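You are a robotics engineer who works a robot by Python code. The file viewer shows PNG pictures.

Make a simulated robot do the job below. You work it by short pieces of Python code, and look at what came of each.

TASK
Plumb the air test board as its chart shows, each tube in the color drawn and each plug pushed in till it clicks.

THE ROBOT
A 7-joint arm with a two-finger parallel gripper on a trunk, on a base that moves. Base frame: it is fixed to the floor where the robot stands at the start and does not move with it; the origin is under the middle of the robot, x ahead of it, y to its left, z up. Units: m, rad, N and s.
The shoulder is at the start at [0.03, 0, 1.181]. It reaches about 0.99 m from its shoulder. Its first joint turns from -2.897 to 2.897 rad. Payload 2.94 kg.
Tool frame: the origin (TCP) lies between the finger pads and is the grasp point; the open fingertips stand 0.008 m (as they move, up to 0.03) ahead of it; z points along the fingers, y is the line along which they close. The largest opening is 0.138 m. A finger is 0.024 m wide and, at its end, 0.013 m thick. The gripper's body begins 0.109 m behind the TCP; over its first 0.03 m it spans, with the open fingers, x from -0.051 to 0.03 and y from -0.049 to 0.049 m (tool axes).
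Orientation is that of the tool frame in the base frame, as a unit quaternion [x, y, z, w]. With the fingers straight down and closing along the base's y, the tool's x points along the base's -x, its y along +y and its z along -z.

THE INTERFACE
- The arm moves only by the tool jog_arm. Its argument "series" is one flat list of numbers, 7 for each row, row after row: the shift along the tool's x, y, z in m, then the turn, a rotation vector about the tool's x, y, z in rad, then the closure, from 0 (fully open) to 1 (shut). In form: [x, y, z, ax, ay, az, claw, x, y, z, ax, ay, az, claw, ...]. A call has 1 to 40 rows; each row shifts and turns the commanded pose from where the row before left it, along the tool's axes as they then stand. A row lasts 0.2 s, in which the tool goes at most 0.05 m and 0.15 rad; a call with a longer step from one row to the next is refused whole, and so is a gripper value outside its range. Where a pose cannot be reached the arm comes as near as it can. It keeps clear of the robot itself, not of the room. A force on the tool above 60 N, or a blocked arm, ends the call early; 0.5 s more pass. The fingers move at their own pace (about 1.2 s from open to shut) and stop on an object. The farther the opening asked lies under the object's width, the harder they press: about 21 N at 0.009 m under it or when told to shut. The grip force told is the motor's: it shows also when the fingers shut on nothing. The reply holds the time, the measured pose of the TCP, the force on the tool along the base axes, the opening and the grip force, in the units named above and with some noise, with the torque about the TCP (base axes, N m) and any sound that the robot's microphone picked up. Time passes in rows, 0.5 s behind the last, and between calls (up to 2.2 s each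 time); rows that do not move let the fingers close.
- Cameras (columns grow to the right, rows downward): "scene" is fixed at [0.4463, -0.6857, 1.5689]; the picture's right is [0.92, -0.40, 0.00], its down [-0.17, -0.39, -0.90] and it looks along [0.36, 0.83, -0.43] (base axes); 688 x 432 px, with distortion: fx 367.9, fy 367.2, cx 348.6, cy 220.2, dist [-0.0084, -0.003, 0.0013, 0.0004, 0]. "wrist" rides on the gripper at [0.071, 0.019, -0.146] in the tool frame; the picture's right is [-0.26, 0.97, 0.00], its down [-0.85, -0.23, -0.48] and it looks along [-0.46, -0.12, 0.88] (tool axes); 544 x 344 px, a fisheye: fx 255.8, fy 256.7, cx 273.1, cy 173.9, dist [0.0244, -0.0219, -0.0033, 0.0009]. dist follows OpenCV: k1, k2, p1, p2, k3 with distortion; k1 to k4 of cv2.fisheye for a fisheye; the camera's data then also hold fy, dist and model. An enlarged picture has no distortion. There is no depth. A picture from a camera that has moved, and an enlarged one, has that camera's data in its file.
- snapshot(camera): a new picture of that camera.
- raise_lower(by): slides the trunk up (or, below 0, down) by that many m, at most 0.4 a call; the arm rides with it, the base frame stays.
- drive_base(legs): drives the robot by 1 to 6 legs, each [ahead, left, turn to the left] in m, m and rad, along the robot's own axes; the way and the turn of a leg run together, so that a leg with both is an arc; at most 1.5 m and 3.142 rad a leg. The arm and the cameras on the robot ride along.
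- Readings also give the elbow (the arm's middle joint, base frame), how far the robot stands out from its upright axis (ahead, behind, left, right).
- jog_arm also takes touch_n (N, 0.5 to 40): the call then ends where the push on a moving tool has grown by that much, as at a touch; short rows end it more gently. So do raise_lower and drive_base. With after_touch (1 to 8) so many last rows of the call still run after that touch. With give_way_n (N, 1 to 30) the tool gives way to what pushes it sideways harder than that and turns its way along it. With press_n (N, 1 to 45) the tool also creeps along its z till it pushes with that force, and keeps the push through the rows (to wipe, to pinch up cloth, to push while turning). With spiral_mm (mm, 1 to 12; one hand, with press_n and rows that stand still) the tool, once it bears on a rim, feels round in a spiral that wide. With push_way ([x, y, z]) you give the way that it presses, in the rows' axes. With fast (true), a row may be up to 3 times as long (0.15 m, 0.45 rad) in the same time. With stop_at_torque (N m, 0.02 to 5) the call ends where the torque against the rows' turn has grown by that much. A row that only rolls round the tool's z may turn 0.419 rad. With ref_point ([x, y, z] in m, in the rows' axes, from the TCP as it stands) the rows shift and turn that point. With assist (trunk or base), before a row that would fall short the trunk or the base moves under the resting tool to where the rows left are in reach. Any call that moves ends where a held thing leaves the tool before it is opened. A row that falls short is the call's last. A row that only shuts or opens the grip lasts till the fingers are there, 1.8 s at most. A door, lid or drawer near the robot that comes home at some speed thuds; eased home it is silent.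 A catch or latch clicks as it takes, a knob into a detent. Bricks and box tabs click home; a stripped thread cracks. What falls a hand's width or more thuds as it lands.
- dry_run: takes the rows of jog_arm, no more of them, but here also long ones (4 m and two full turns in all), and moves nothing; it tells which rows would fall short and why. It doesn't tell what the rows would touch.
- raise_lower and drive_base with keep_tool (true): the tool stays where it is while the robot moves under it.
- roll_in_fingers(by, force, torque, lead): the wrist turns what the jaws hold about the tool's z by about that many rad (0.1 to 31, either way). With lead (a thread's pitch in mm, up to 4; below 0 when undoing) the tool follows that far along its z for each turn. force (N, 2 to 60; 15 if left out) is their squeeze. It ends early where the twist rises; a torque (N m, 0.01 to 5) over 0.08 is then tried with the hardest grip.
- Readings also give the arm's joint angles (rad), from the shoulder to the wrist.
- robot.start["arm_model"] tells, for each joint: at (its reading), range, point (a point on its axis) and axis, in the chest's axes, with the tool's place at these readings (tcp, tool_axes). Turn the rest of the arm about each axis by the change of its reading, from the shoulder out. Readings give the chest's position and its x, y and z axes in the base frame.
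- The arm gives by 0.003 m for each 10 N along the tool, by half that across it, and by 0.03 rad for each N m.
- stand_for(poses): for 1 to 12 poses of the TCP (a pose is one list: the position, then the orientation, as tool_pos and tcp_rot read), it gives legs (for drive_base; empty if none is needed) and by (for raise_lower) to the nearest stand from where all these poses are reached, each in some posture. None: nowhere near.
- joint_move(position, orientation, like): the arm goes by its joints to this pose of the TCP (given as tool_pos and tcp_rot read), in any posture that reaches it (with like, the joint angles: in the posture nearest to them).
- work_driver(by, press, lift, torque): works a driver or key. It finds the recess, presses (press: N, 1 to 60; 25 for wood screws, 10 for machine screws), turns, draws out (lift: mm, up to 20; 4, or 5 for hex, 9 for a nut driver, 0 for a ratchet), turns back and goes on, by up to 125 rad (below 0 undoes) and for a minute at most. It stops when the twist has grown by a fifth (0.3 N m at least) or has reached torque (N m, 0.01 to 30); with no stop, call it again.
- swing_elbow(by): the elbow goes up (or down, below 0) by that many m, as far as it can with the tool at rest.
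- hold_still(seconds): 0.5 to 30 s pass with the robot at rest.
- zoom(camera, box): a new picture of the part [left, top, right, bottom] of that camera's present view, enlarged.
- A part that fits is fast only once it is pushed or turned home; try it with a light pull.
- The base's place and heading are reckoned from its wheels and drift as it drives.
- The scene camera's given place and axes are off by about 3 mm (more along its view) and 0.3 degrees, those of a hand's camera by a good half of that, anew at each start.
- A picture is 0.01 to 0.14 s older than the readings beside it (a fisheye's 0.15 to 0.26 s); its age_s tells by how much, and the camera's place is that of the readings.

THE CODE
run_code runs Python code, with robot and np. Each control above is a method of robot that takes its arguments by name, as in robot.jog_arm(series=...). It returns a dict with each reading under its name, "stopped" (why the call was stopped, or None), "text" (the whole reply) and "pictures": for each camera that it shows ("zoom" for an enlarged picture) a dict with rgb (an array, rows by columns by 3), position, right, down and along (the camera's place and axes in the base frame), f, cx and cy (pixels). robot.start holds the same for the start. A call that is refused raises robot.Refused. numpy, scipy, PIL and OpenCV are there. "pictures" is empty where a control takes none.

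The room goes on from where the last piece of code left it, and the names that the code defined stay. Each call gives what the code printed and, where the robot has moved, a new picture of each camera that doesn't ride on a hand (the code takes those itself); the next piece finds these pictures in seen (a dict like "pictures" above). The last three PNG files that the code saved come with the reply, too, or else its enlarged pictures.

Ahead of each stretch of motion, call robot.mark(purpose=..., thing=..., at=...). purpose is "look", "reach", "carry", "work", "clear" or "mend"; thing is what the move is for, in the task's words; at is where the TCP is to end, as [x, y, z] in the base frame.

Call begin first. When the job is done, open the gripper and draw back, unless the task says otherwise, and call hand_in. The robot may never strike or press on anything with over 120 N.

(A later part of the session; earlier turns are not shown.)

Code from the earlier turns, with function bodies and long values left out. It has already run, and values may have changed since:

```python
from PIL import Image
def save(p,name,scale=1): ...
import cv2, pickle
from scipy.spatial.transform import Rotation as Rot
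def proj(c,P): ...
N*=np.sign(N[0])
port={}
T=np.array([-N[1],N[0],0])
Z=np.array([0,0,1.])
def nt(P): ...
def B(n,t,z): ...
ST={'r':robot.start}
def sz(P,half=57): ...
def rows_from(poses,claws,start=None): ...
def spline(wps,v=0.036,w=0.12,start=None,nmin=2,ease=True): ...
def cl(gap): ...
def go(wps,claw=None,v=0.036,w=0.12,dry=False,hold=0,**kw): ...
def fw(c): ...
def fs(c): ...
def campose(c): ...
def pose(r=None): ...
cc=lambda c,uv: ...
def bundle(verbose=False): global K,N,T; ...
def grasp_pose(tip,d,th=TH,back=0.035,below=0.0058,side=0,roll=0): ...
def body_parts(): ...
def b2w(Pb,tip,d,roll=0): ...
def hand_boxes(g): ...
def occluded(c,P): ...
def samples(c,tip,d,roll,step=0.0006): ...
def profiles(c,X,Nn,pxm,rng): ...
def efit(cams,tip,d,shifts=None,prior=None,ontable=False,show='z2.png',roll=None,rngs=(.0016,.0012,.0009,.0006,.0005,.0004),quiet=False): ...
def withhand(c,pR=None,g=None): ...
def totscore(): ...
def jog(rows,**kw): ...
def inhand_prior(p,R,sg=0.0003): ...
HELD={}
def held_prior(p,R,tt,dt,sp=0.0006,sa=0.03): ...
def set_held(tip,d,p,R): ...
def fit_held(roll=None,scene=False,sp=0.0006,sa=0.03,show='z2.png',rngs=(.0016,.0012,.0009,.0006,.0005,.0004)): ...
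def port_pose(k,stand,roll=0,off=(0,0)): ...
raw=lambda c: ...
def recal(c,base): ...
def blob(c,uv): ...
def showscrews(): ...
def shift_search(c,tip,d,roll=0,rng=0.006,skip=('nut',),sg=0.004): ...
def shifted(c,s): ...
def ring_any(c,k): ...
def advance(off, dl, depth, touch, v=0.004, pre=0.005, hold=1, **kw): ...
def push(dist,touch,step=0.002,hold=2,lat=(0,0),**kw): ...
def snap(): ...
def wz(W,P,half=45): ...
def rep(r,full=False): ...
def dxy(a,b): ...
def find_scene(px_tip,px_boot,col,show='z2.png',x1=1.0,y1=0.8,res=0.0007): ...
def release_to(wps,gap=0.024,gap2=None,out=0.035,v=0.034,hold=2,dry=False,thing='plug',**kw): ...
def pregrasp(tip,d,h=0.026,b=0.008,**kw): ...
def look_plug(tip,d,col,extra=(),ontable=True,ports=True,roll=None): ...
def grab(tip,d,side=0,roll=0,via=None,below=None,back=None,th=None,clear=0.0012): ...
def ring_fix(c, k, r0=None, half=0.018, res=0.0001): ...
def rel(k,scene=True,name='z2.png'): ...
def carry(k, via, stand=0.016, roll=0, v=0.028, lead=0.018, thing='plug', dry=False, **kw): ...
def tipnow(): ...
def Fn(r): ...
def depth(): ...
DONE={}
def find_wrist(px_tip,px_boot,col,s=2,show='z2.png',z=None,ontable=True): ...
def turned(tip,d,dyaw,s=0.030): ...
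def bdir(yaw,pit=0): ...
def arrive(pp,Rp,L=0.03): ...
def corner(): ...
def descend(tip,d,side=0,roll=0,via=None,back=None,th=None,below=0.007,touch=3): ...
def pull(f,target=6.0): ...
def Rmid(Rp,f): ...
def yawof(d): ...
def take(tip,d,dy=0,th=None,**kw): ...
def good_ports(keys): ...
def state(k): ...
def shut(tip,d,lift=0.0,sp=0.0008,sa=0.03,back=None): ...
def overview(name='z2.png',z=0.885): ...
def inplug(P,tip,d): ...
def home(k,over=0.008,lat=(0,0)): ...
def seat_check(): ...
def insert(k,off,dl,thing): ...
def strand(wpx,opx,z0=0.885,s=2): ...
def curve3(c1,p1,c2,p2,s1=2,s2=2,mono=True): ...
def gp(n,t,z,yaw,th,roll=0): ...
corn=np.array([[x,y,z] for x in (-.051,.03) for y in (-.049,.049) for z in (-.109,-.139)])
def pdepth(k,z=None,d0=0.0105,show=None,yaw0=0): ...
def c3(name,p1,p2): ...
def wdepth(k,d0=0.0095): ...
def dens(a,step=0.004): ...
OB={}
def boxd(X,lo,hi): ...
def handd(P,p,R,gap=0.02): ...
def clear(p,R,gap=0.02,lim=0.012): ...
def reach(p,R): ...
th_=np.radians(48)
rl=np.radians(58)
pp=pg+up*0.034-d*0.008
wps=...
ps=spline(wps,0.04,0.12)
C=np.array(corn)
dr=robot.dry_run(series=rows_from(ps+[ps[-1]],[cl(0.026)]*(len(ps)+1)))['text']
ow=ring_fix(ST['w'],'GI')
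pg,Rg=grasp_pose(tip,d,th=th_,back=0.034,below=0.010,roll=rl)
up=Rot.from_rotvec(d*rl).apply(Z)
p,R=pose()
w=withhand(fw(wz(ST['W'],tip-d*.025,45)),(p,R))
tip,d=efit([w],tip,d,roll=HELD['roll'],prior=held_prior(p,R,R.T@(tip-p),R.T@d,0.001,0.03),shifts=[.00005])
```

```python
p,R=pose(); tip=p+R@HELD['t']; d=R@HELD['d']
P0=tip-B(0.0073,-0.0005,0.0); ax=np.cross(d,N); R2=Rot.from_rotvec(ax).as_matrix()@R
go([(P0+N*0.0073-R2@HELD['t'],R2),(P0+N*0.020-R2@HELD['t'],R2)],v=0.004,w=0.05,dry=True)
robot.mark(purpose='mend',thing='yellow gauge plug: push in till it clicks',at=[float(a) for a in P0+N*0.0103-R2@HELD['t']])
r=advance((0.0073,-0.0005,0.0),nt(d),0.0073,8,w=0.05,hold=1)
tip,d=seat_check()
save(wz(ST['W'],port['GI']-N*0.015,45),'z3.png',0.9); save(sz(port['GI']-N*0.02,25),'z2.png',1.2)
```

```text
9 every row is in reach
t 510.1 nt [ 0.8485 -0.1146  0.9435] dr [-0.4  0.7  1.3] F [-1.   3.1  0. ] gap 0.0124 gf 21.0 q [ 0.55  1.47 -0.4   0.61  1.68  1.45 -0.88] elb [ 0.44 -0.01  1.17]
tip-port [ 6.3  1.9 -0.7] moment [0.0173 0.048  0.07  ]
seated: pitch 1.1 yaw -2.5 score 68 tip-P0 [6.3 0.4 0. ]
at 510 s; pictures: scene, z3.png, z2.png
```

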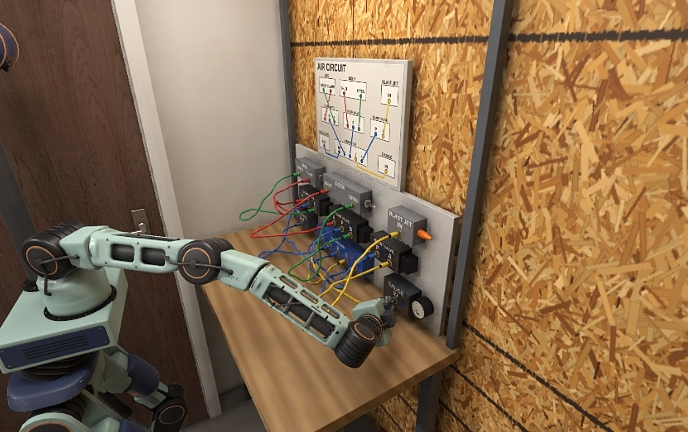

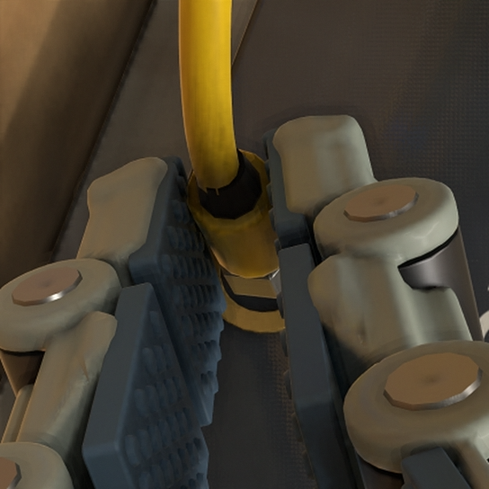

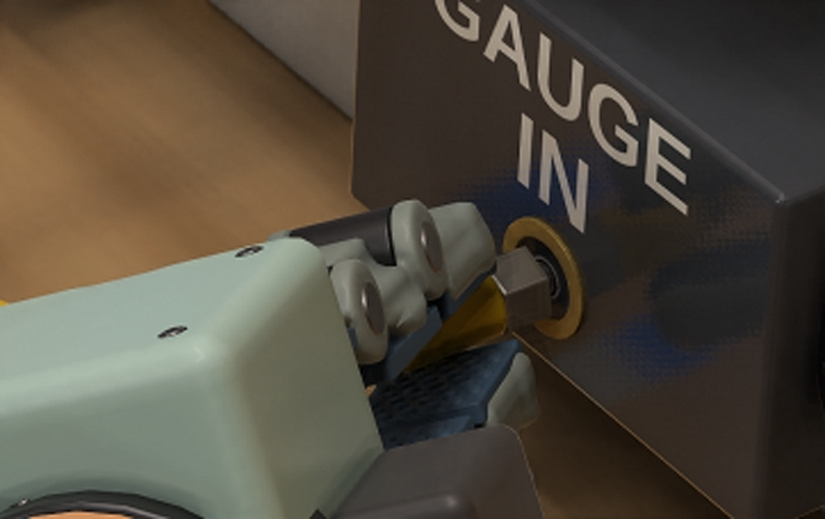

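```python
ok=home('GI',over=0.008,lat=(0,0)); print(ok)
tip,d=seat_check(); print('moment',nt(np.array(ST['r']['moment'])))
save(wz(ST['W'],port['GI']-N*0.015,45),'z3.png',0.9); save(sz(port['GI']-N*0.02,25),'z2.png',1.2)
```

```text
t 511.7 nt [ 0.8537 -0.1161  0.9433] dr [-0.4 -1.5  1.3] F [-15.4   3.3   0.8] gap 0.0124 gf 21.1 q [ 0.56  1.52 -0.4   0.5   1.67  1.45 -0.82] elb [ 0.44 -0.02  1.14]
tip-port [11.2  0.9 -1.3]
NO SNAP
False
seated: pitch 0.9 yaw -0.1 score 69 tip-P0 [11.1  0.7 -0.7]
moment [0.0297 0.1978 0.29  ]
at 512 s; pictures: scene, z3.png, z2.png
```

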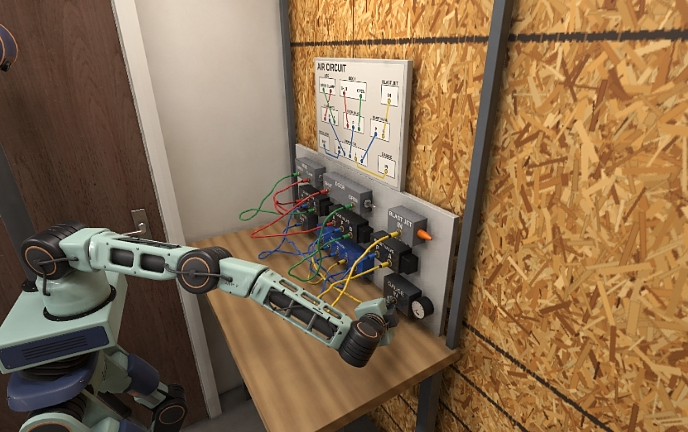

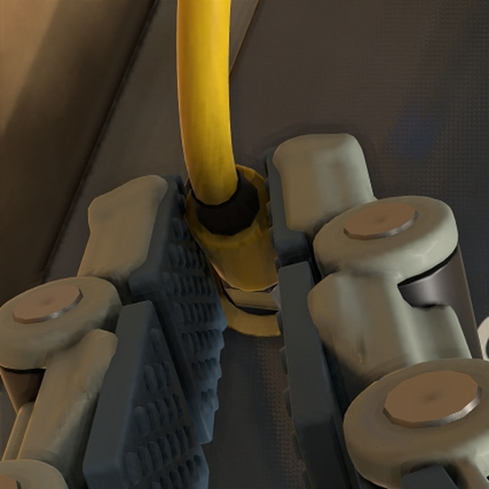

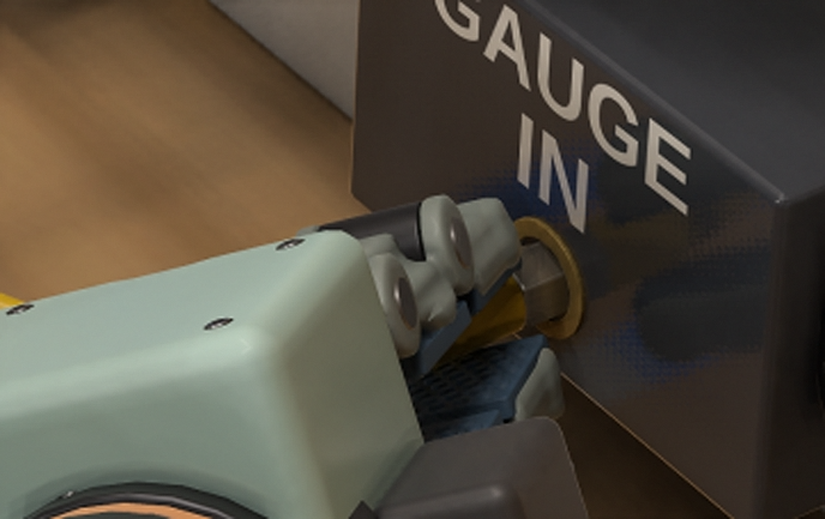

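```python
print(ST['r']['text'])
p,R=pose()
c=withhand(fs(sz(port['GI']-N*0.012,14)),(p,R)); save(sz(port['GI']-N*0.008,12),'z1.png',1.3)
t_,d_,rl_,P0_=pdepth('GI',show='z2.png')
print(DONE)
```

```text
time: 511.7
tool_pos: [0.8613, 0.0114, 0.9437]
tcp_rot: [0.129, 0.811, 0.472, 0.319]
ft_force: [-16.0, 0.8, 0.9]
mean force: [-15.7, 0.96, 0.77]
moment: [0.0, 0.2, 0.29]
finger_gap: 0.0124
finger_force: 21.1
joint angles: [0.56, 1.517, -0.401, 0.496, 1.67, 1.449, -0.817]
elbow: [0.4405, 0.0482, 1.1449]
joints allow a turn about the tool's z of: [3.84, -2.094]
trunk travel left (down, up): [-0.38, 0.074]
robot x, y, heading: [0.1039, 0.2518, -0.005]
stands out: [0.781, 0.283, 0.283, 0.475]
chest position: [0.1096, 0.2522, 1.1577]
chest axes: [[1.0, -0.0041, 0.0017], [0.0041, 1.0, -0.0001], [-0.0017, 0.0001, 1.0]]
GI depth 10.6 yaw -1.4 pitch 2.8 score 70
{'MI': (0.011655182294512097, 3.505605971873051), 'CP': (0.010913141378570461, 2.703513043848433), 'M1': (np.float64(0.010342185405343866), np.float64(2.7420039234563136)), 'RO': (0.012, 3.6), 'M2': (0.010033141034189948, 2.899476040935722), 'M3': (0.010212079738843761, 4.405257865348687), 'DP': (0.009014626578505441, 4.640091768259942), 'DA': (0.009758613852080005, 4.865536728662785), 'DS': (0.010130081117906404, 5.452039324576114), 'M4': (0.009721786120190801, 4.227689823954046), 'GI': (0.011501352563365382, 4.241071254644313), 'BP': (0.01139428610092041, 3.3599092544099247), 'DB': (0.01258300210237572, 4.0749170049278955), 'DO': (0.01039159839241466, 5.854996789643192), 'BA': (0.01100249888067827, 4.3354831891285), 'JI': (0.0113627663905556, 3.734216006979112), 'CA': (0.01075858704254169, 5.122205540447328), 'VC': (0.010375809116741562, 3.9152038451451125), 'CB': (0.01031181222063738, 4.707841215157119), 'VO': (0.00980037454262594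, 3.7164289322455586)}
at 512 s; pictures: z1.png, z2.png
```

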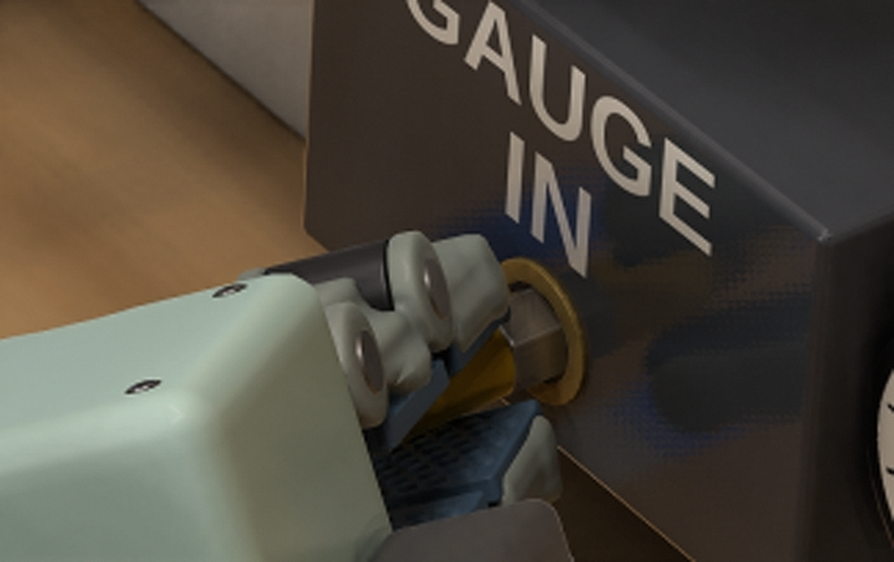

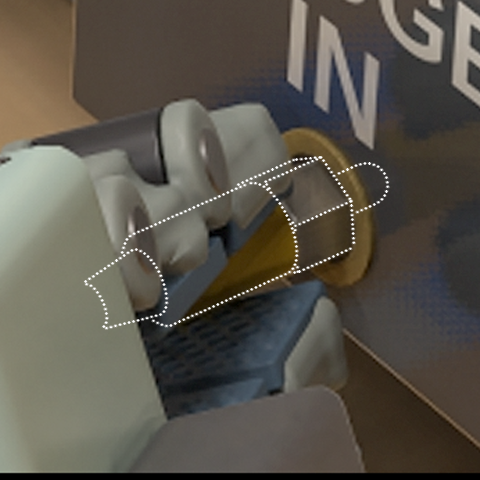

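```python
r=pull(Fn(ST['r']),8.0); print('moment',nt(np.array(r['moment'])))
save(sz(port['GI']-N*0.008,12),'z1.png',1.0)
```

```text
t 512.7 nt [ 0.8536 -0.116   0.9423] dr [ 0.4 -1.  -0.7] F [5.6 0.2 0.1] gap 0.0124 gf 21.0 q [ 0.54  1.46 -0.39  0.62  1.68  1.44 -0.89] elb [ 0.45 -0.01  1.17]
tip-port [11.6 -0.1 -1.8]
moment [-0.0242 -0.0267 -0.18  ]
at 513 s; pictures: scene, z1.png
```

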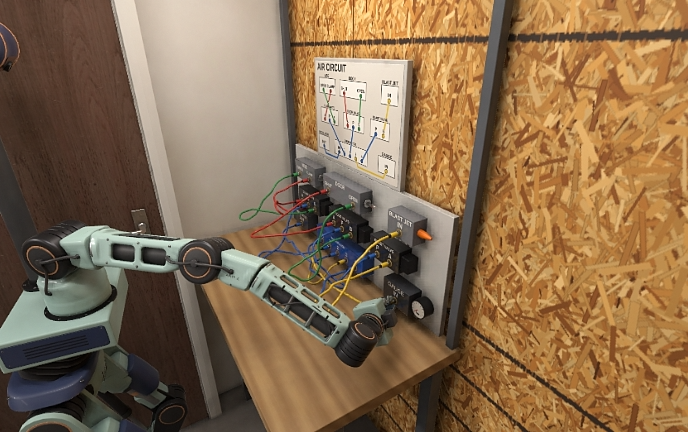

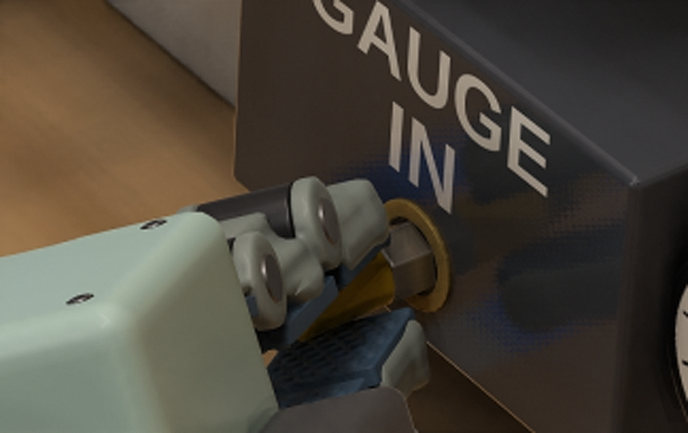

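```python
r=pull(Fn(ST['r']),11.0); print('moment',nt(np.array(r['moment'])))
tip,d=seat_check()
save(sz(port['GI']-N*0.008,12),'z1.png',1.0)
```

```text
t 513.6 nt [ 0.8513 -0.1154  0.9434] dr [ 0.9 -1.1  0.1] F [9.9 0.9 0.4] gap 0.0124 gf 21.1 q [ 0.54  1.45 -0.39  0.64  1.68  1.44 -0.9 ] elb [ 0.44 -0.01  1.17]
tip-port [ 9.3  0.5 -0.6]
moment [ 0.0069 -0.0213 -0.21  ]
seated: pitch 1.6 yaw -1.8 score 68 tip-P0 [ 9.2 -0.  -0.1]
at 514 s; pictures: scene, z1.png
```

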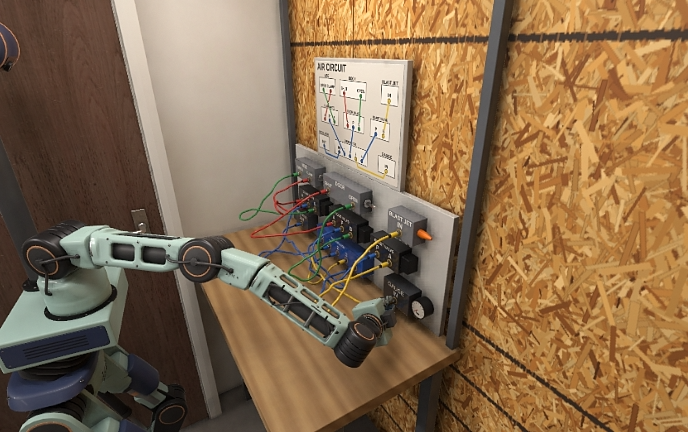

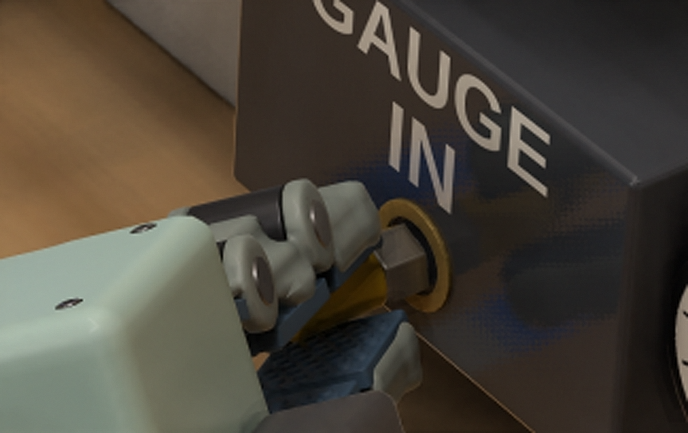

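```python
c_push=c
p,R=pose(); c_now=withhand(fs(sz(port['GI']-N*0.012,14)),(p,R))
def crop(c,P,half=0.02,size=500):
    u=proj(c,P)[0]; pxm=np.linalg.norm(proj(c,P+Z*0.001)[0]-u)*1000; k=size/(2*half*pxm)
    M=np.array([[k,0,size/2-k*u[0]],[0,k,size/2-k*u[1]]]); im=cv2.warpAffine(np.asarray(c['rgb']).astype(np.uint8),M,(size,size),flags=cv2.INTER_CUBIC); return (255*(im/255.)**0.6).astype(np.uint8)
Pc=port['GI']-N*0.008
Image.fromarray(np.hstack([crop(c_push,Pc),crop(c_now,Pc)])).save('z1.png')
u0=proj(c_now,Pc)[0]; print(proj(c_now,Pc+N*0.001)[0]-u0, proj(c_now,Pc+Z*0.001)[0]-u0)
t_,d_,rl_,P0_=pdepth('GI',show='z2.png',d0=0.0095)
```

```text
[ 4.3946 -1.8456] [ 0.2694 -4.5322]
GI depth 8.9 yaw -2.7 pitch 3.2 score 88
at 514 s; pictures: z1.png, z2.png
```

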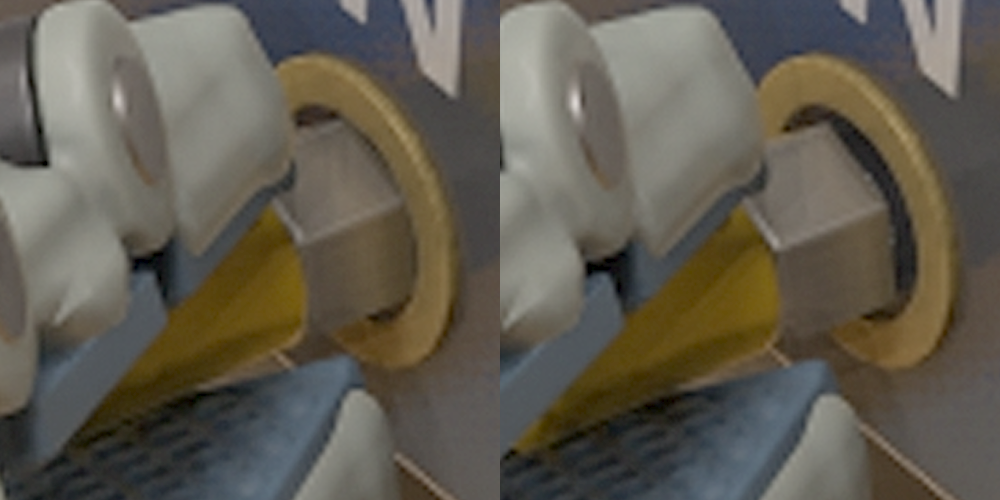

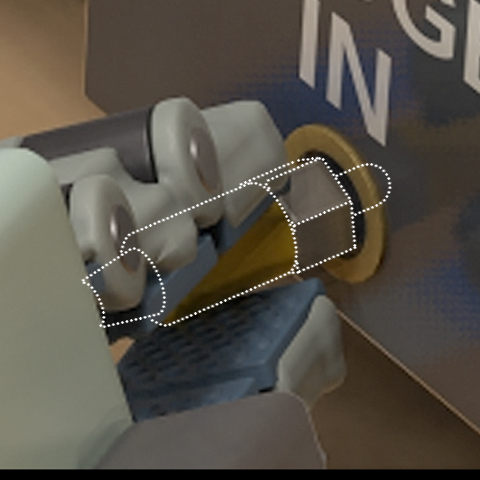

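```python
r=rep(robot.hold_still(seconds=3.0)); print('moment',nt(np.array(r['moment'])))
p,R=pose(); c_now2=withhand(fs(sz(port['GI']-N*0.012,14)),(p,R))
Image.fromarray(np.hstack([crop(c_now,Pc),crop(c_now2,Pc)])).save('z1.png')
t_,d_,rl_,P0_=pdepth('GI',d0=0.0095)
```

```text
t 516.6 nt [ 0.8513 -0.1154  0.9434] dr [ 0.8 -1.1  0. ] F [ 9.6  1.  -0. ] gap 0.0124 gf 21.0 q [ 0.54  1.45 -0.39  0.64  1.68  1.44 -0.9 ] elb [ 0.44 -0.01  1.17]
moment [-0.0272 -0.0465 -0.22  ]
GI depth 8.8 yaw -2.6 pitch 3.1 score 88
at 517 s; pictures: scene, z1.png
```

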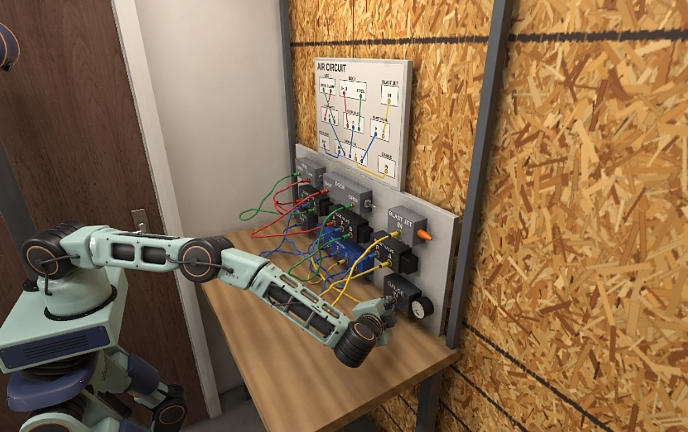

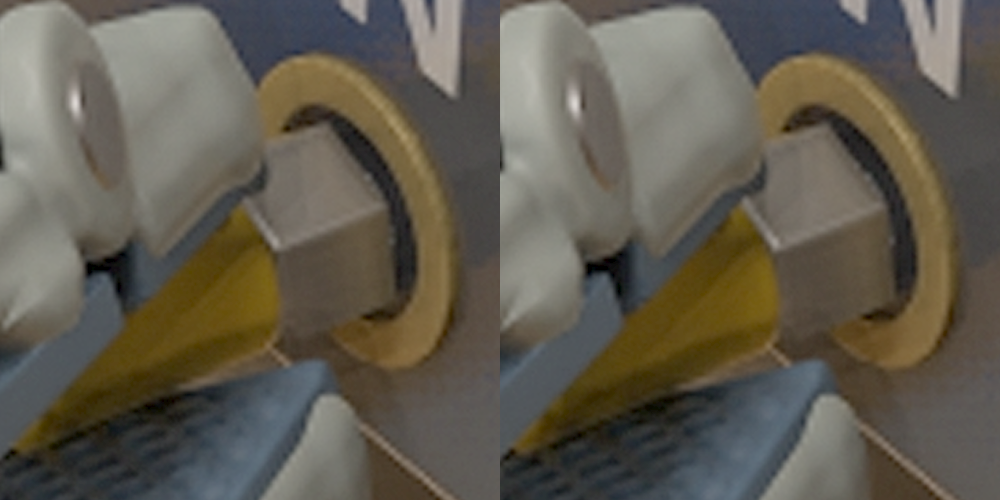

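```python
r=pull(Fn(ST['r']),17.5); print('moment',nt(np.array(r['moment'])))
p,R=pose(); c_now3=withhand(fs(sz(port['GI']-N*0.012,14)),(p,R))
Image.fromarray(np.hstack([crop(c_now2,Pc),crop(c_now3,Pc)])).save('z1.png')
tip,d=seat_check()
```

```text
t 517.6 nt [ 0.8416 -0.1154  0.9431] dr [-0.8  0.9  2.3] F [-0.4  0.8 -0. ] gap 0.0124 gf 20.8 q [ 0.54  1.44 -0.39  0.68  1.68  1.45 -0.92] elb [ 0.45 -0.01  1.17]
   > heard: pop
tip-port [-0.5  0.8 -1.1]
moment [-0.0227 -0.0168  0.    ]
seated: pitch 2.3 yaw -2.3 score 71 tip-P0 [-0.6 -0.1  0. ]
at 518 s; pictures: scene, z1.png
```

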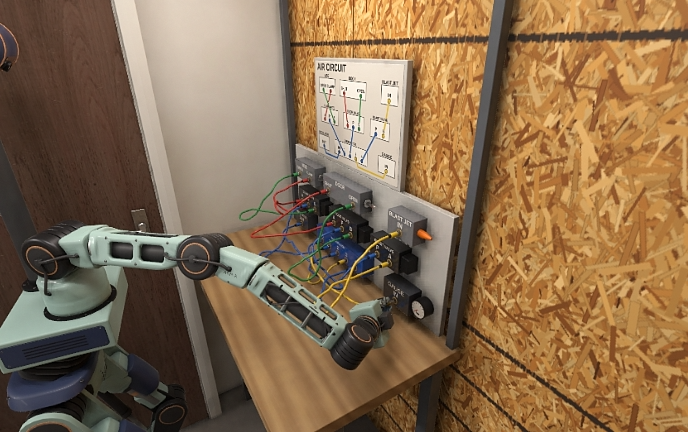

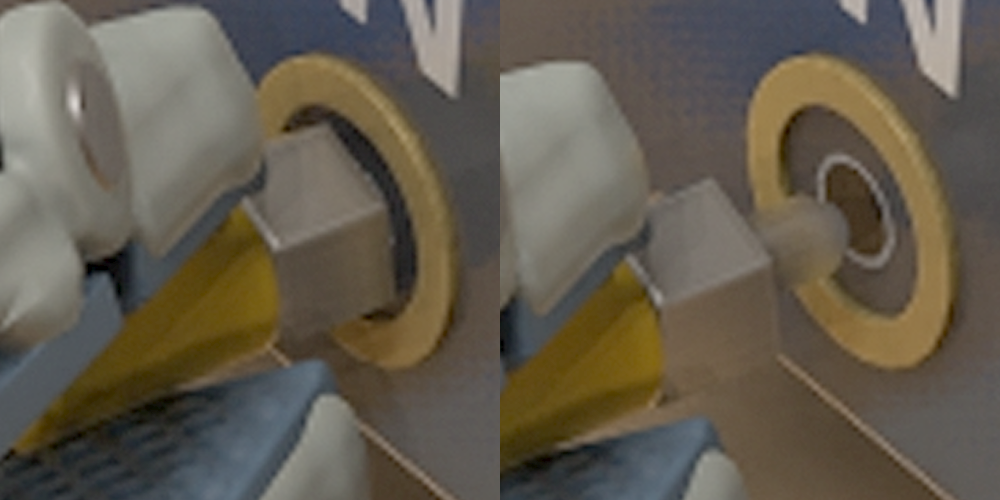

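```python
o=rel('GI',scene=True); print(o)
```

```text
scene lock [1.7 2.8] 0.66
tip nt [ 0.8904 -0.0989  0.9334] yaw -2.1 pitch 1.9 roll 20 low 0.9259 sd [0.7 0.3 0.3] [0.4 0.6] sh [-0.  -0.  -0.1  0.2] score 150/204
held tip [-18.2  -0.1  49.1] ang 45.4 side -0.2
map: tip-port [-0.5  1.1 -0.1]
{'m': array([-0.0005,  0.0011, -0.0001]), 'd': array([ 0.9988, -0.0367,  0.0323])}
at 518 s; pictures: z2.png, z1.png
```

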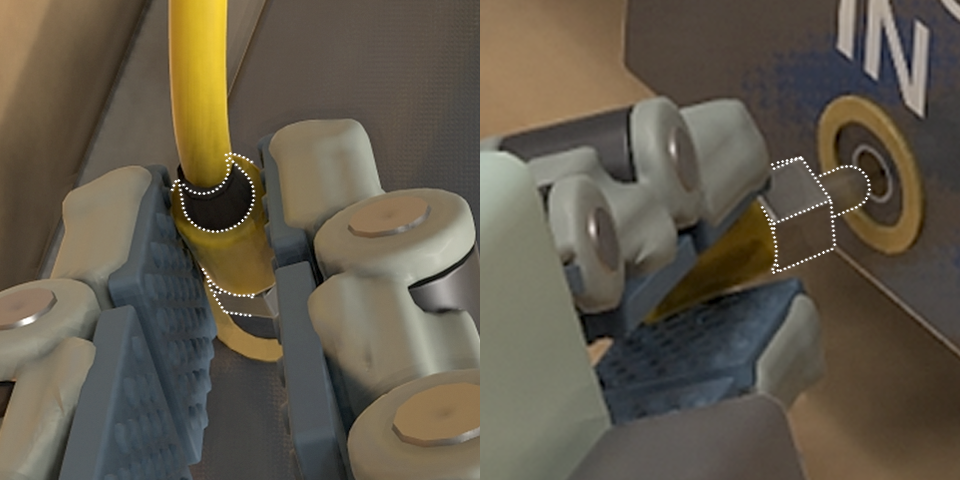

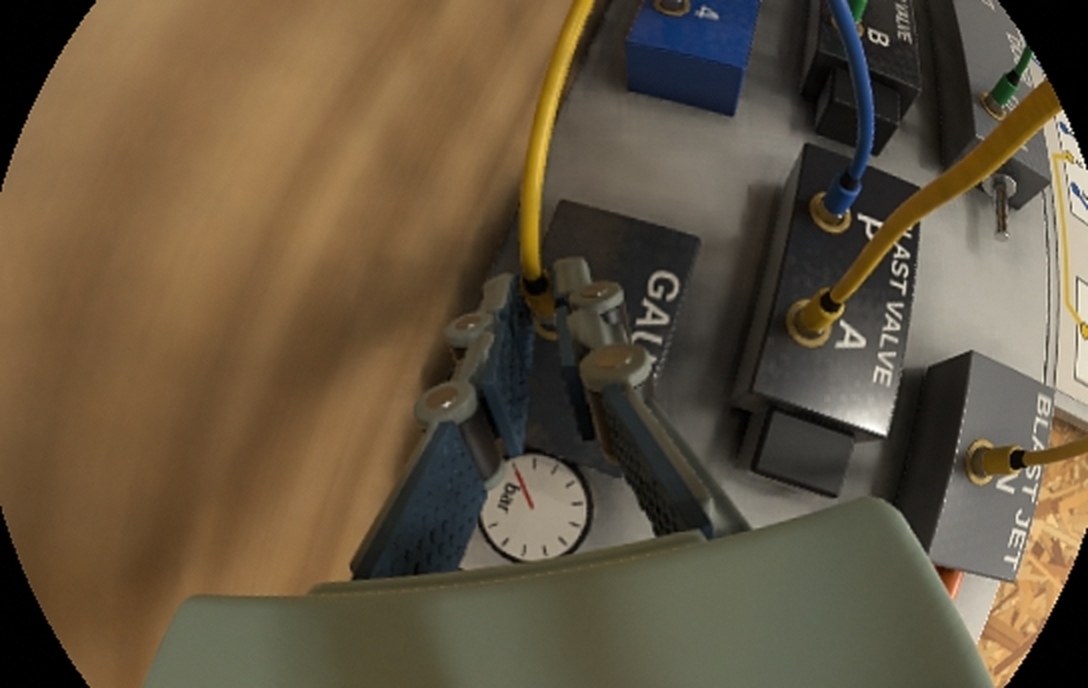

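```python
p,R=pose(); tip=p+R@HELD['t']; d=R@HELD['d']; ax=np.cross(d,N); R2=Rot.from_rotvec(ax*0.8).as_matrix()@R
P0=tip-B(-0.0005,0,0); ST['P0']=P0
wp=[(P0-N*0.006-R2@HELD['t'],R2),(P0+N*0.0072-R2@HELD['t'],R2)]
go([(P0-N*0.006-R2@HELD['t'],R2),(P0+N*0.019-R2@HELD['t'],R2)],v=0.004,dry=True)
robot.mark(purpose='mend',thing='yellow gauge plug: lift clear, push in till it clicks',at=[float(a) for a in P0+N*0.0103-R2@HELD['t']])
pa=wp[0][0]; pb=wp[1][0]
ps=[((p+pa)/2,Rot.from_rotvec(ax*0.4).as_matrix()@R),(pa,R2),(pa,R2)]+[(pa+(pb-pa)*f,R2) for f in (0.25,0.5,0.75,1.0)]
r=rep(robot.jog_arm(series=rows_from(ps,[1.0]*len(ps),(p,R)),touch_n=5)); print((depth()*1000).round(1))
tip,d=seat_check()
if depth()[0]<0.0019 or abs(d[2])>0.1 or abs(d@T)>0.1: print('NOT IN')
else: print(home('GI'))
p,R=pose(); c_now4=withhand(fs(sz(port['GI']-N*0.012,14)),(p,R))
Image.fromarray(np.hstack([crop(c_push,Pc),crop(c_now4,Pc)])).save('z1.png'); _=pdepth('GI',d0=0.0095)
```

```text
10 every row is in reach
t 519.8 nt [ 0.8481 -0.1161  0.9441] dr [ 0.9 -1.   1.7] F [-1.5  1.5 -0.5] gap 0.0124 gf 21.0 q [ 0.57  1.51 -0.4   0.49  1.64  1.47 -0.8 ] elb [ 0.44 -0.02  1.15]
   > stopped in row 7: the force on the tool changed by as much as was asked; the commanded pose now lies on the ro
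[ 5.1  1.  -0.2]
seated: pitch -0.1 yaw 0.2 score 79 tip-P0 [ 5.   1.2 -0.5]
t 521.1 nt [ 0.8549 -0.1161  0.9437] dr [-1.1 -0.6  0.3] F [-13.5   2.5  -0.1] gap 0.0124 gf 21.0 q [ 0.62  1.65 -0.4   0.17  1.62  1.46 -0.63] elb [ 0.42 -0.03  1.1 ]
   > heard: snap
tip-port [11.6  1.4 -1.2]
t 522.0 nt [ 0.8541 -0.116   0.9441] dr [-2.   0.4 -0.9] F [6.  0.6 0. ] gap 0.0124 gf 21.1 q [ 0.57  1.52 -0.38  0.47  1.62  1.45 -0.78] elb [ 0.44 -0.02  1.14]
tip-port [11.3  0.7 -0.2]
done GI (0.011274920160172444, 6.0260863306990124)
True
GI depth 10.1 yaw 0.4 pitch 0.6 score 69
at 522 s; pictures: scene, z1.png
```

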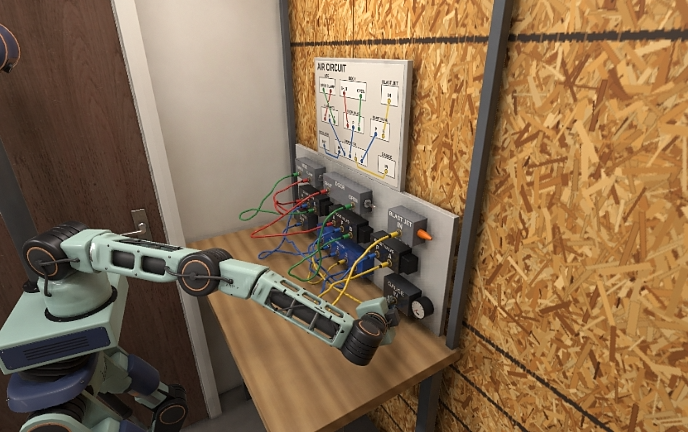

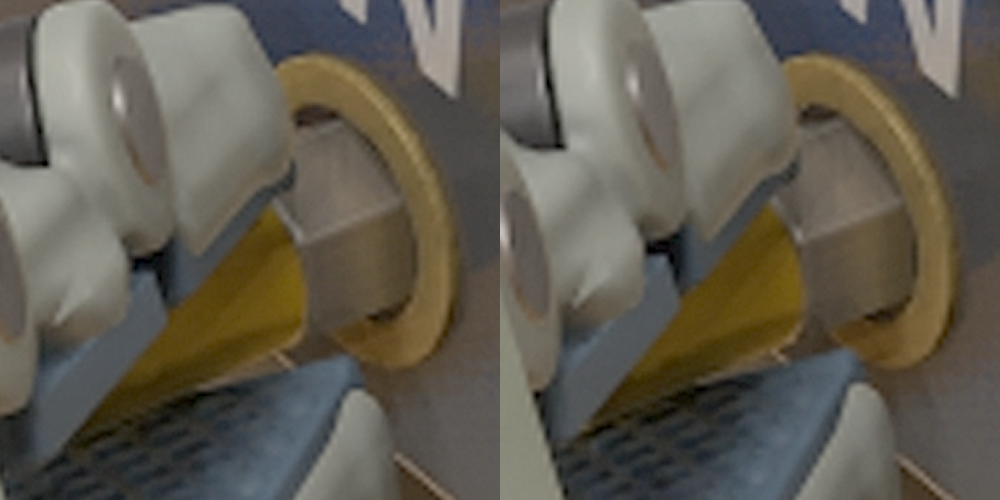

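```python
for k,(P,u) in OB.items():
    Q=np.array([nt(a) for a in P]); idx=np.linspace(0,len(Q)-1,9).astype(int)
    print(k,'len %.2f'%u[-1],' '.join('(%.2f,%.3f,%.2f)'%tuple(Q[i]) for i in idx))
import matplotlib; matplotlib.use('Agg')
```

```text
JI len 0.30 (0.89,-0.100,1.14) (0.85,-0.101,1.14) (0.82,-0.103,1.14) (0.78,-0.107,1.12) (0.75,-0.113,1.10) (0.73,-0.125,1.08) (0.70,-0.138,1.06) (0.67,-0.148,1.04) (0.63,-0.146,1.03)
BA len 0.28 (0.89,-0.068,1.04) (0.86,-0.068,1.04) (0.82,-0.068,1.04) (0.79,-0.068,1.03) (0.76,-0.070,1.04) (0.72,-0.075,1.04) (0.69,-0.089,1.04) (0.66,-0.105,1.04) (0.63,-0.127,1.03)
DA len 0.29 (0.89,0.232,1.04) (0.86,0.232,1.04) (0.82,0.232,1.04) (0.78,0.233,1.04) (0.75,0.236,1.04) (0.71,0.245,1.04) (0.68,0.257,1.04) (0.65,0.273,1.04) (0.63,0.302,1.03)
DS len 0.30 (0.89,0.265,1.14) (0.86,0.265,1.14) (0.82,0.267,1.13) (0.78,0.272,1.12) (0.75,0.278,1.10) (0.73,0.287,1.08) (0.70,0.302,1.06) (0.67,0.316,1.04) (0.63,0.310,1.03)
DB len 0.22 (0.89,0.128,1.04) (0.86,0.127,1.04) (0.84,0.127,1.04) (0.81,0.126,1.03) (0.78,0.125,1.02) (0.75,0.125,1.01) (0.73,0.127,1.00) (0.70,0.126,0.99) (0.68,0.125,0.98)
DO len 0.31 (0.89,0.115,1.14) (0.86,0.112,1.14) (0.82,0.109,1.13) (0.79,0.114,1.10) (0.78,0.116,1.06) (0.77,0.110,1.03) (0.77,0.106,0.99) (0.75,0.103,0.96) (0.71,0.110,0.95)
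DP len 0.17 (0.89,0.180,1.04) (0.87,0.181,1.04) (0.85,0.182,1.04) (0.83,0.183,1.03) (0.81,0.183,1.02) (0.79,0.177,1.01) (0.78,0.168,1.00) (0.78,0.155,0.99) (0.77,0.134,0.98)
BP len 0.26 (0.89,-0.012,1.04) (0.86,-0.012,1.04) (0.83,-0.011,1.03) (0.80,-0.011,1.02) (0.77,-0.010,1.00) (0.74,-0.010,0.98) (0.72,-0.010,0.96) (0.69,-0.005,0.95) (0.66,-0.000,0.93)
R2 len 0.47 (0.89,0.400,1.14) (0.84,0.400,1.14) (0.78,0.396,1.11) (0.77,0.362,1.08) (0.77,0.304,1.08) (0.77,0.309,1.09) (0.77,0.364,1.08) (0.77,0.419,1.06) (0.79,0.470,1.04)
CB len 0.33 (0.89,0.368,1.04) (0.85,0.368,1.04) (0.81,0.368,1.04) (0.77,0.374,1.04) (0.73,0.383,1.04) (0.69,0.400,1.04) (0.66,0.420,1.05) (0.63,0.439,1.04) (0.59,0.459,1.02)
A len 0.31 (0.89,0.321,0.93) (0.85,0.320,0.93) (0.83,0.299,0.93) (0.81,0.266,0.94) (0.80,0.227,0.94) (0.79,0.190,0.94) (0.77,0.220,0.94) (0.77,0.259,0.94) (0.76,0.299,0.94)
Yh len 0.26 (0.80,-0.000,0.93) (0.79,0.030,0.93) (0.78,0.061,0.94) (0.77,0.091,0.94) (0.77,0.122,0.95) (0.77,0.154,0.96) (0.77,0.185,0.96) (0.79,0.209,0.95) (0.79,0.200,0.92)
Traceback (most recent call last):
  File "code168", line 4, in <module>
    import matplotlib; matplotlib.use('Agg')
    ^^^^^^^^^^^^^^^^^
ModuleNotFoundError: No module named 'matplotlib'
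at 522 s; pictures: none, as the robot has not moved
```

```python
p,R=pose()
tipM=port['M2']+N*0.0085; pgM,RM=grasp_pose(tipM,N,th=np.radians(54),back=0.036,below=0.009,roll=np.radians(15))
print('grasp',nt(pgM),clear(pgM,RM,0.02))
upG=Rot.from_rotvec(N*rl).apply(Z)
wps=[(p+upG*0.075-N*0.025,R),(B(0.815,-0.235,1.06),Rmid(RM,0.1)),(B(0.77,-0.17,1.19),Rmid(RM,0.4)),(B(0.72,0.03,1.22),Rmid(RM,0.8)),(B(0.74,0.18,1.17),RM)]
first=(p-R[:,2]*0.025+upG*0.008,R)
ps=spline([first]+wps,v=0.04,start=(p,R))
for i,(p_,R_) in enumerate(ps):
    X=np.array([nt(p_+R_@c) for c in np.vstack([C,[[.012,.026,.03],[-.012,.026,.03],[.012,-.026,.03],[-.012,-.026,.03],[.095,.037,-.14],[.095,.002,-.14]]])]); print(i,nt(p_).round(3),'max n %.3f min z %.3f'%(X[:,0].max(),X[:,2].min()),clear(p_,R_,0.024))
print(robot.dry_run(series=rows_from(ps,[cl(0.024)]*len(ps),(p,R)))['text'])
```

```text
grasp [0.8463 0.2057 0.9512] DA -2@92 DB 8@-36 DP -7@100
0 [ 0.844 -0.125  0.949] max n 0.874 min z 0.912 
1 [ 0.834 -0.147  0.963] max n 0.865 min z 0.925 
2 [ 0.829 -0.179  0.983] max n 0.859 min z 0.946 
3 [ 0.823 -0.208  1.011] max n 0.854 min z 0.973 
4 [ 0.817 -0.231  1.043] max n 0.848 min z 1.005 
5 [ 0.812 -0.233  1.077] max n 0.843 min z 1.038 
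6 [ 0.802 -0.222  1.116] max n 0.833 min z 1.077 
7 [ 0.789 -0.203  1.154] max n 0.820 min z 1.116 
8 [ 0.776 -0.181  1.183] max n 0.807 min z 1.144 
9 [ 0.764 -0.157  1.195] max n 0.795 min z 1.156 
10 [ 0.751 -0.126  1.203] max n 0.782 min z 1.165 
11 [ 0.737 -0.088  1.21 ] max n 0.769 min z 1.173 
12 [ 0.726 -0.047  1.216] max n 0.758 min z 1.178 
13 [ 0.72  -0.005  1.219] max n 0.751 min z 1.182 
14 [0.72  0.032 1.22 ] max n 0.752 min z 1.184 
15 [0.725 0.068 1.216] max n 0.756 min z 1.181 
16 [0.729 0.104 1.205] max n 0.761 min z 1.171 
17 [0.734 0.14  1.19 ] max n 0.766 min z 1.156 
18 [0.738 0.167 1.177] max n 0.769 min z 1.143 
19 [0.74 0.18 1.17] max n 0.771 min z 1.137 
would fall short: row 3, 4, 5 (row 3: the arm is stretched; short by 0.037 m and 0.0 rad; another posture of the arm reaches the last pose; with assist the robot looks for a place from which the rows are in reach)
at 522 s; pictures: scene
```

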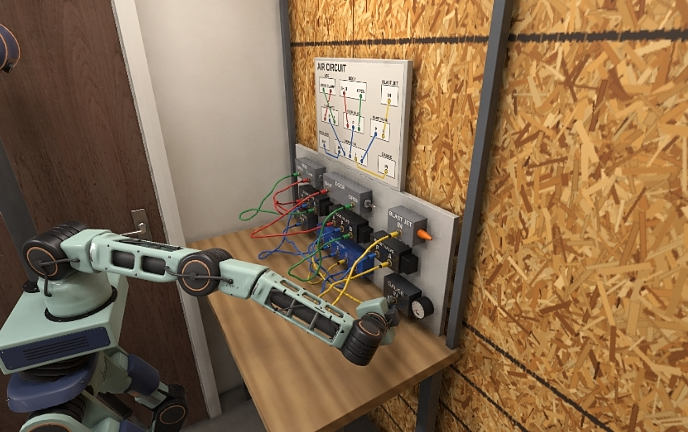

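```python
p,R=pose()
def Rm(Ra,Rb,f): return Rot.from_rotvec(Rot.from_matrix(Rb@Ra.T).as_rotvec()*f).as_matrix()@Ra
first=(p-R[:,2]*0.022+upG*0.010,Rm(R,Rg,0.3))
wps=[first,(pp+up*0.04,Rg),(B(0.815,-0.235,1.05),Rm(Rg,RM,0.08)),(B(0.77,-0.17,1.19),Rm(Rg,RM,0.4)),(B(0.72,0.03,1.22),Rm(Rg,RM,0.8)),(B(0.74,0.18,1.17),RM)]
ps=spline(wps,v=0.04,start=(p,R)); ps+=[ps[-1]]
for i,(p_,R_) in enumerate(ps[:9]):
    X=np.array([nt(p_+R_@c) for c in np.vstack([C,[[.012,.026,.03],[-.012,.026,.03],[.012,-.026,.03],[-.012,-.026,.03],[.095,.037,-.14],[.095,.002,-.14]]])]); print(i,nt(p_).round(3),'max n %.3f min z %.3f'%(X[:,0].max(),X[:,2].min()),clear(p_,R_,0.024))
ser=[0,0,0,0,0,0,cl(0.024)]+rows_from(ps,[cl(0.024)]*len(ps),(p,R))
dr=robot.dry_run(series=ser)['text']; print(dr)
if 'every row is in reach' in dr:
    robot.mark(purpose='clear',thing='yellow gauge plug; on to the distributor 2 plug',at=[float(a) for a in ps[-1][0]])
    ST['claw']=cl(0.024); r=rep(robot.jog_arm(series=ser))
    W=ST['W']; save(W,'z1.png',2)
    for k in ['GI','M4','M3','M2','M1','MI']:
        _=pdepth(k,d0=0.0095); wdepth(k)
    save(wz(W,port['M2']-N*0.04,70),'z2.png',1.6); save(sz(port['GI']-N*0.02,25),'z3.png',1.0)
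```

```text
0 [ 0.846 -0.126  0.95 ] max n 0.876 min z 0.912 
1 [ 0.835 -0.145  0.963] max n 0.867 min z 0.926 JI 8@-36
2 [ 0.827 -0.168  0.984] max n 0.862 min z 0.947 JI -7@248
3 [ 0.821 -0.201  1.009] max n 0.856 min z 0.971 
4 [ 0.816 -0.231  1.037] max n 0.850 min z 0.999 
5 [ 0.813 -0.233  1.068] max n 0.847 min z 1.030 
6 [ 0.804 -0.222  1.109] max n 0.837 min z 1.070 
7 [ 0.791 -0.204  1.149] max n 0.824 min z 1.111 
8 [ 0.777 -0.183  1.18 ] max n 0.810 min z 1.142 
every row is in reach
t 527.4 nt [0.7353 0.178  1.1708] dr [-0.6 -0.2 -0.2] F [-0.4  0.3 -0.4] gap 0.0246 gf 0.1 q [-0.22  0.06 -0.34  2.17  1.58  0.39 -1.52] elb [0.23 0.22 1.51]
GI depth 9.6 yaw -2.4 pitch -0.9 score 159
GI depth 10.6 yaw -2.6 pitch 2.4 n 41
M4 depth 9.0 yaw 4.7 pitch -4.1 score 99
M4 depth 9.9 yaw -0.5 pitch 0.4 n 39
M3 depth 9.3 yaw 2.2 pitch 2.9 score 155
M3 depth 9.5 yaw 0.2 pitch 2.8 n 78
M2 depth 8.4 yaw 2.5 pitch -1.2 score 139
M2 depth 9.0 yaw 0.2 pitch -0.8 n 65
M1 depth 9.3 yaw 2.1 pitch -0.8 score 125
M1 depth 9.8 yaw -0.7 pitch -0.0 n 44
MI depth 9.7 yaw 1.5 pitch -0.8 score 59
MI depth 10.7 yaw -0.6 pitch 2.2 n 59
at 527 s; pictures: scene, z1.png, z2.png, z3.png
```

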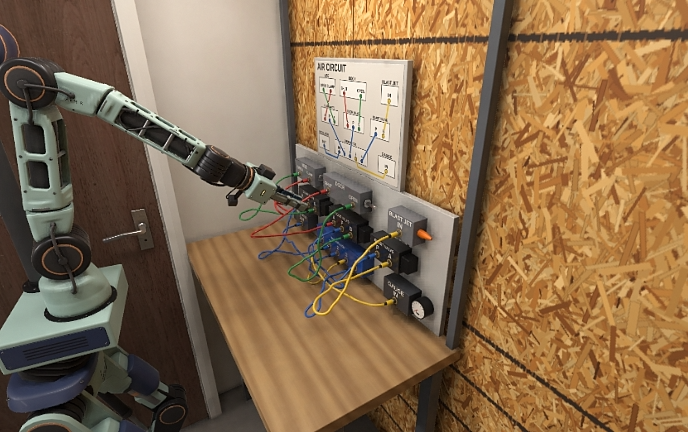

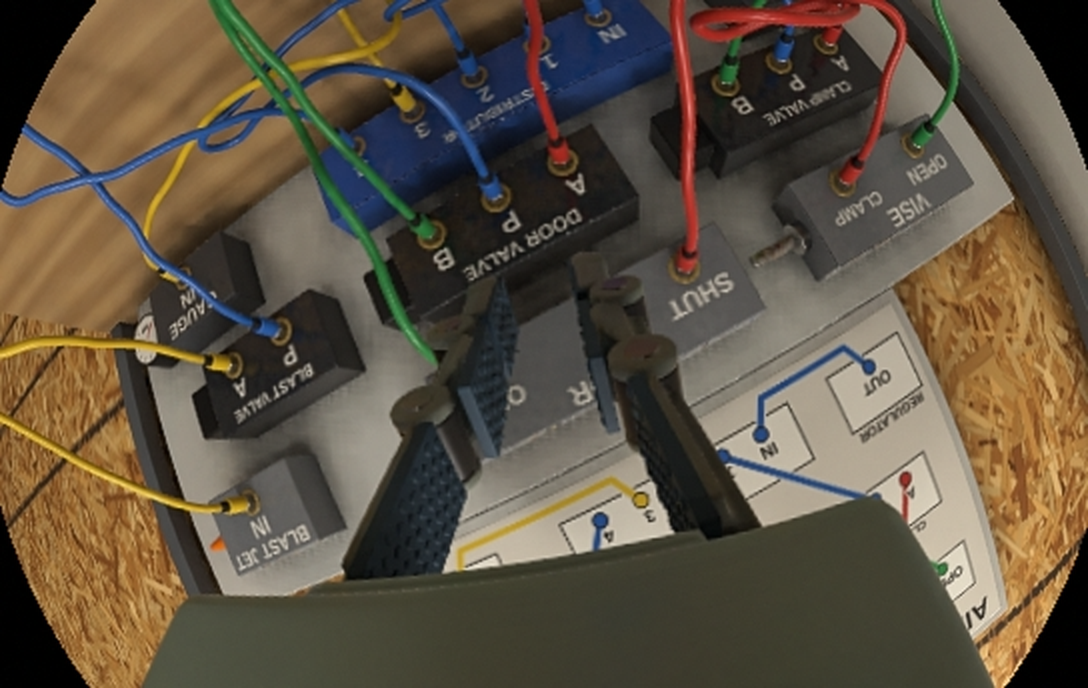

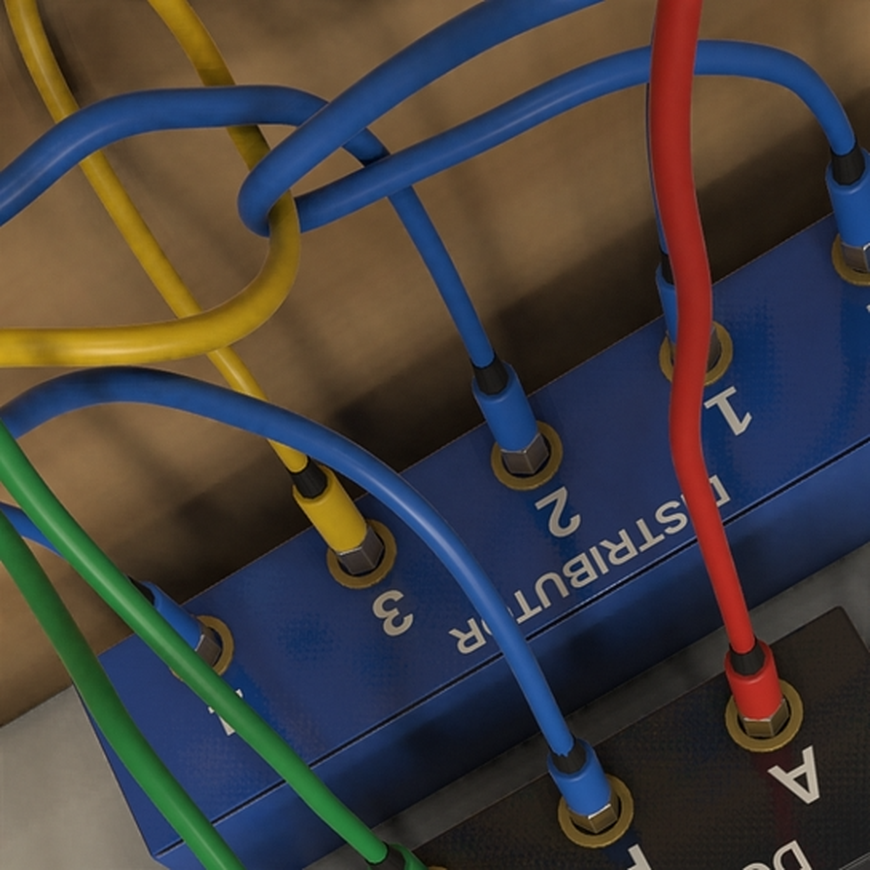

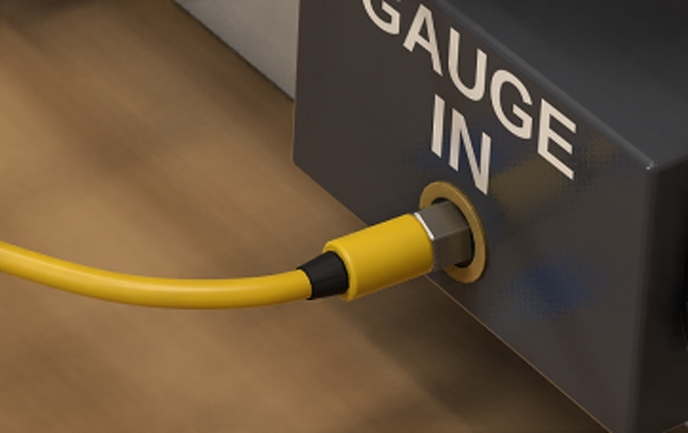

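```python
p,R=pose(); w=fw(W)
# overlay the strand model on the wrist picture, to be sure that it still fits
im=np.asarray(W['rgb']).astype(np.uint8); im=cv2.resize(im,None,fx=2,fy=2,interpolation=cv2.INTER_CUBIC)
for k,(P,u) in OB.items():
    for q in proj(w,P[::2]): cv2.circle(im,(int(q[0]*2+.5),int(q[1]*2+.5)),1,(255,255,255),-1)
Image.fromarray(im).save('z1.png')
def pen(p,R,gap):
    return {k:handd(P,p,R,gap).min() for k,(P,u) in OB.items() if k in('DA','DS','DB','DO','DP','A','Yh')}
for th in (46,50,54,58):
    for ro in (10,14,18,22):
        pg_,R_=grasp_pose(tipM,N,th=np.radians(th),back=0.035,below=0.008,roll=np.radians(ro))
        print(th,ro,' | '.join(clear(pg_-R_[:,2]*s,R_,0.019,lim=0.004) for s in (0,0.02,0.045,0.07,0.1)))
```

```text
46 10 DA -10@92 DP -6@88 | DA -7@116 DP -6@88 | DA -0@104 DP -9@64 | DA 3@-36 DP -14@76 | DA 3@-36 DP -7@68
46 14 DA -4@88 DP -6@92 | DA -1@112 DP -6@92 | DP -7@80 | DP -13@84 | DP -9@76
46 18 DA 3@-36 DB 1@68 DP -5@96 | DP -5@96 | DP -7@88 | DP -12@88 | DP -9@84
46 22 DB -7@72 DO -1@140 DP -4@100 | DB -2@108 DO -1@140 DP -4@100 | DP -8@92 | DP -11@92 | DP -8@88
50 10 DA -10@96 DP -7@92 | DA -7@116 DP -7@72 | DA -0@104 DP -8@72 | DP -13@76 | DP -5@72
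50 14 DA -4@88 DP -7@100 | DA -1@112 DP -6@96 | DP -7@72 | DP -14@84 | DP -8@76
50 18 DA 3@-36 DB 1@72 DP -6@108 | DP -6@104 | DP -6@84 | DP -13@88 | DP -9@84
50 22 DB -6@80 DP -4@108 | DB -2@108 DP -4@104 | DP -7@92 | DP -14@96 | DP -8@92
54 10 DA -10@96 DP -8@88 | DA -7@116 DP -8@88 | DA -0@104 DP -8@84 | DP -8@84 | DP -1@80
54 14 DA -3@92 DP -7@100 | DA -1@112 DP -7@96 | DP -8@88 | DP -11@88 | DP -4@84
54 18 DA 3@-36 DB 2@-36 DP -6@104 | DP -6@96 | DP -7@92 | DP -12@92 | DP -6@88
54 22 DB -4@88 DP -5@96 | DB -2@112 DP -5@96 | DB 3@-36 DP -6@88 | DP -13@96 | DP -7@92
58 10 DA -9@100 DP -6@96 | DA -6@120 DP -5@92 | DA 0@144 DP -5@88 | DP -5@88 | DP 4@-36
58 14 DA -3@92 DP -7@100 | DA -0@116 DP -6@96 | DP -5@92 | DP -5@92 | DP 2@88
58 18 DA 3@-36 DP -7@104 | DP -6@100 | DP -6@96 | DP -6@96 | DP 0@92
58 22 DB -3@100 DP -6@104 | DB -2@116 DP -6@104 | DB 3@-36 DP -7@104 Yh 3@-36 | DP -7@104 Yh 3@-36 | DP -1@100
at 527 s; pictures: z1.png
```

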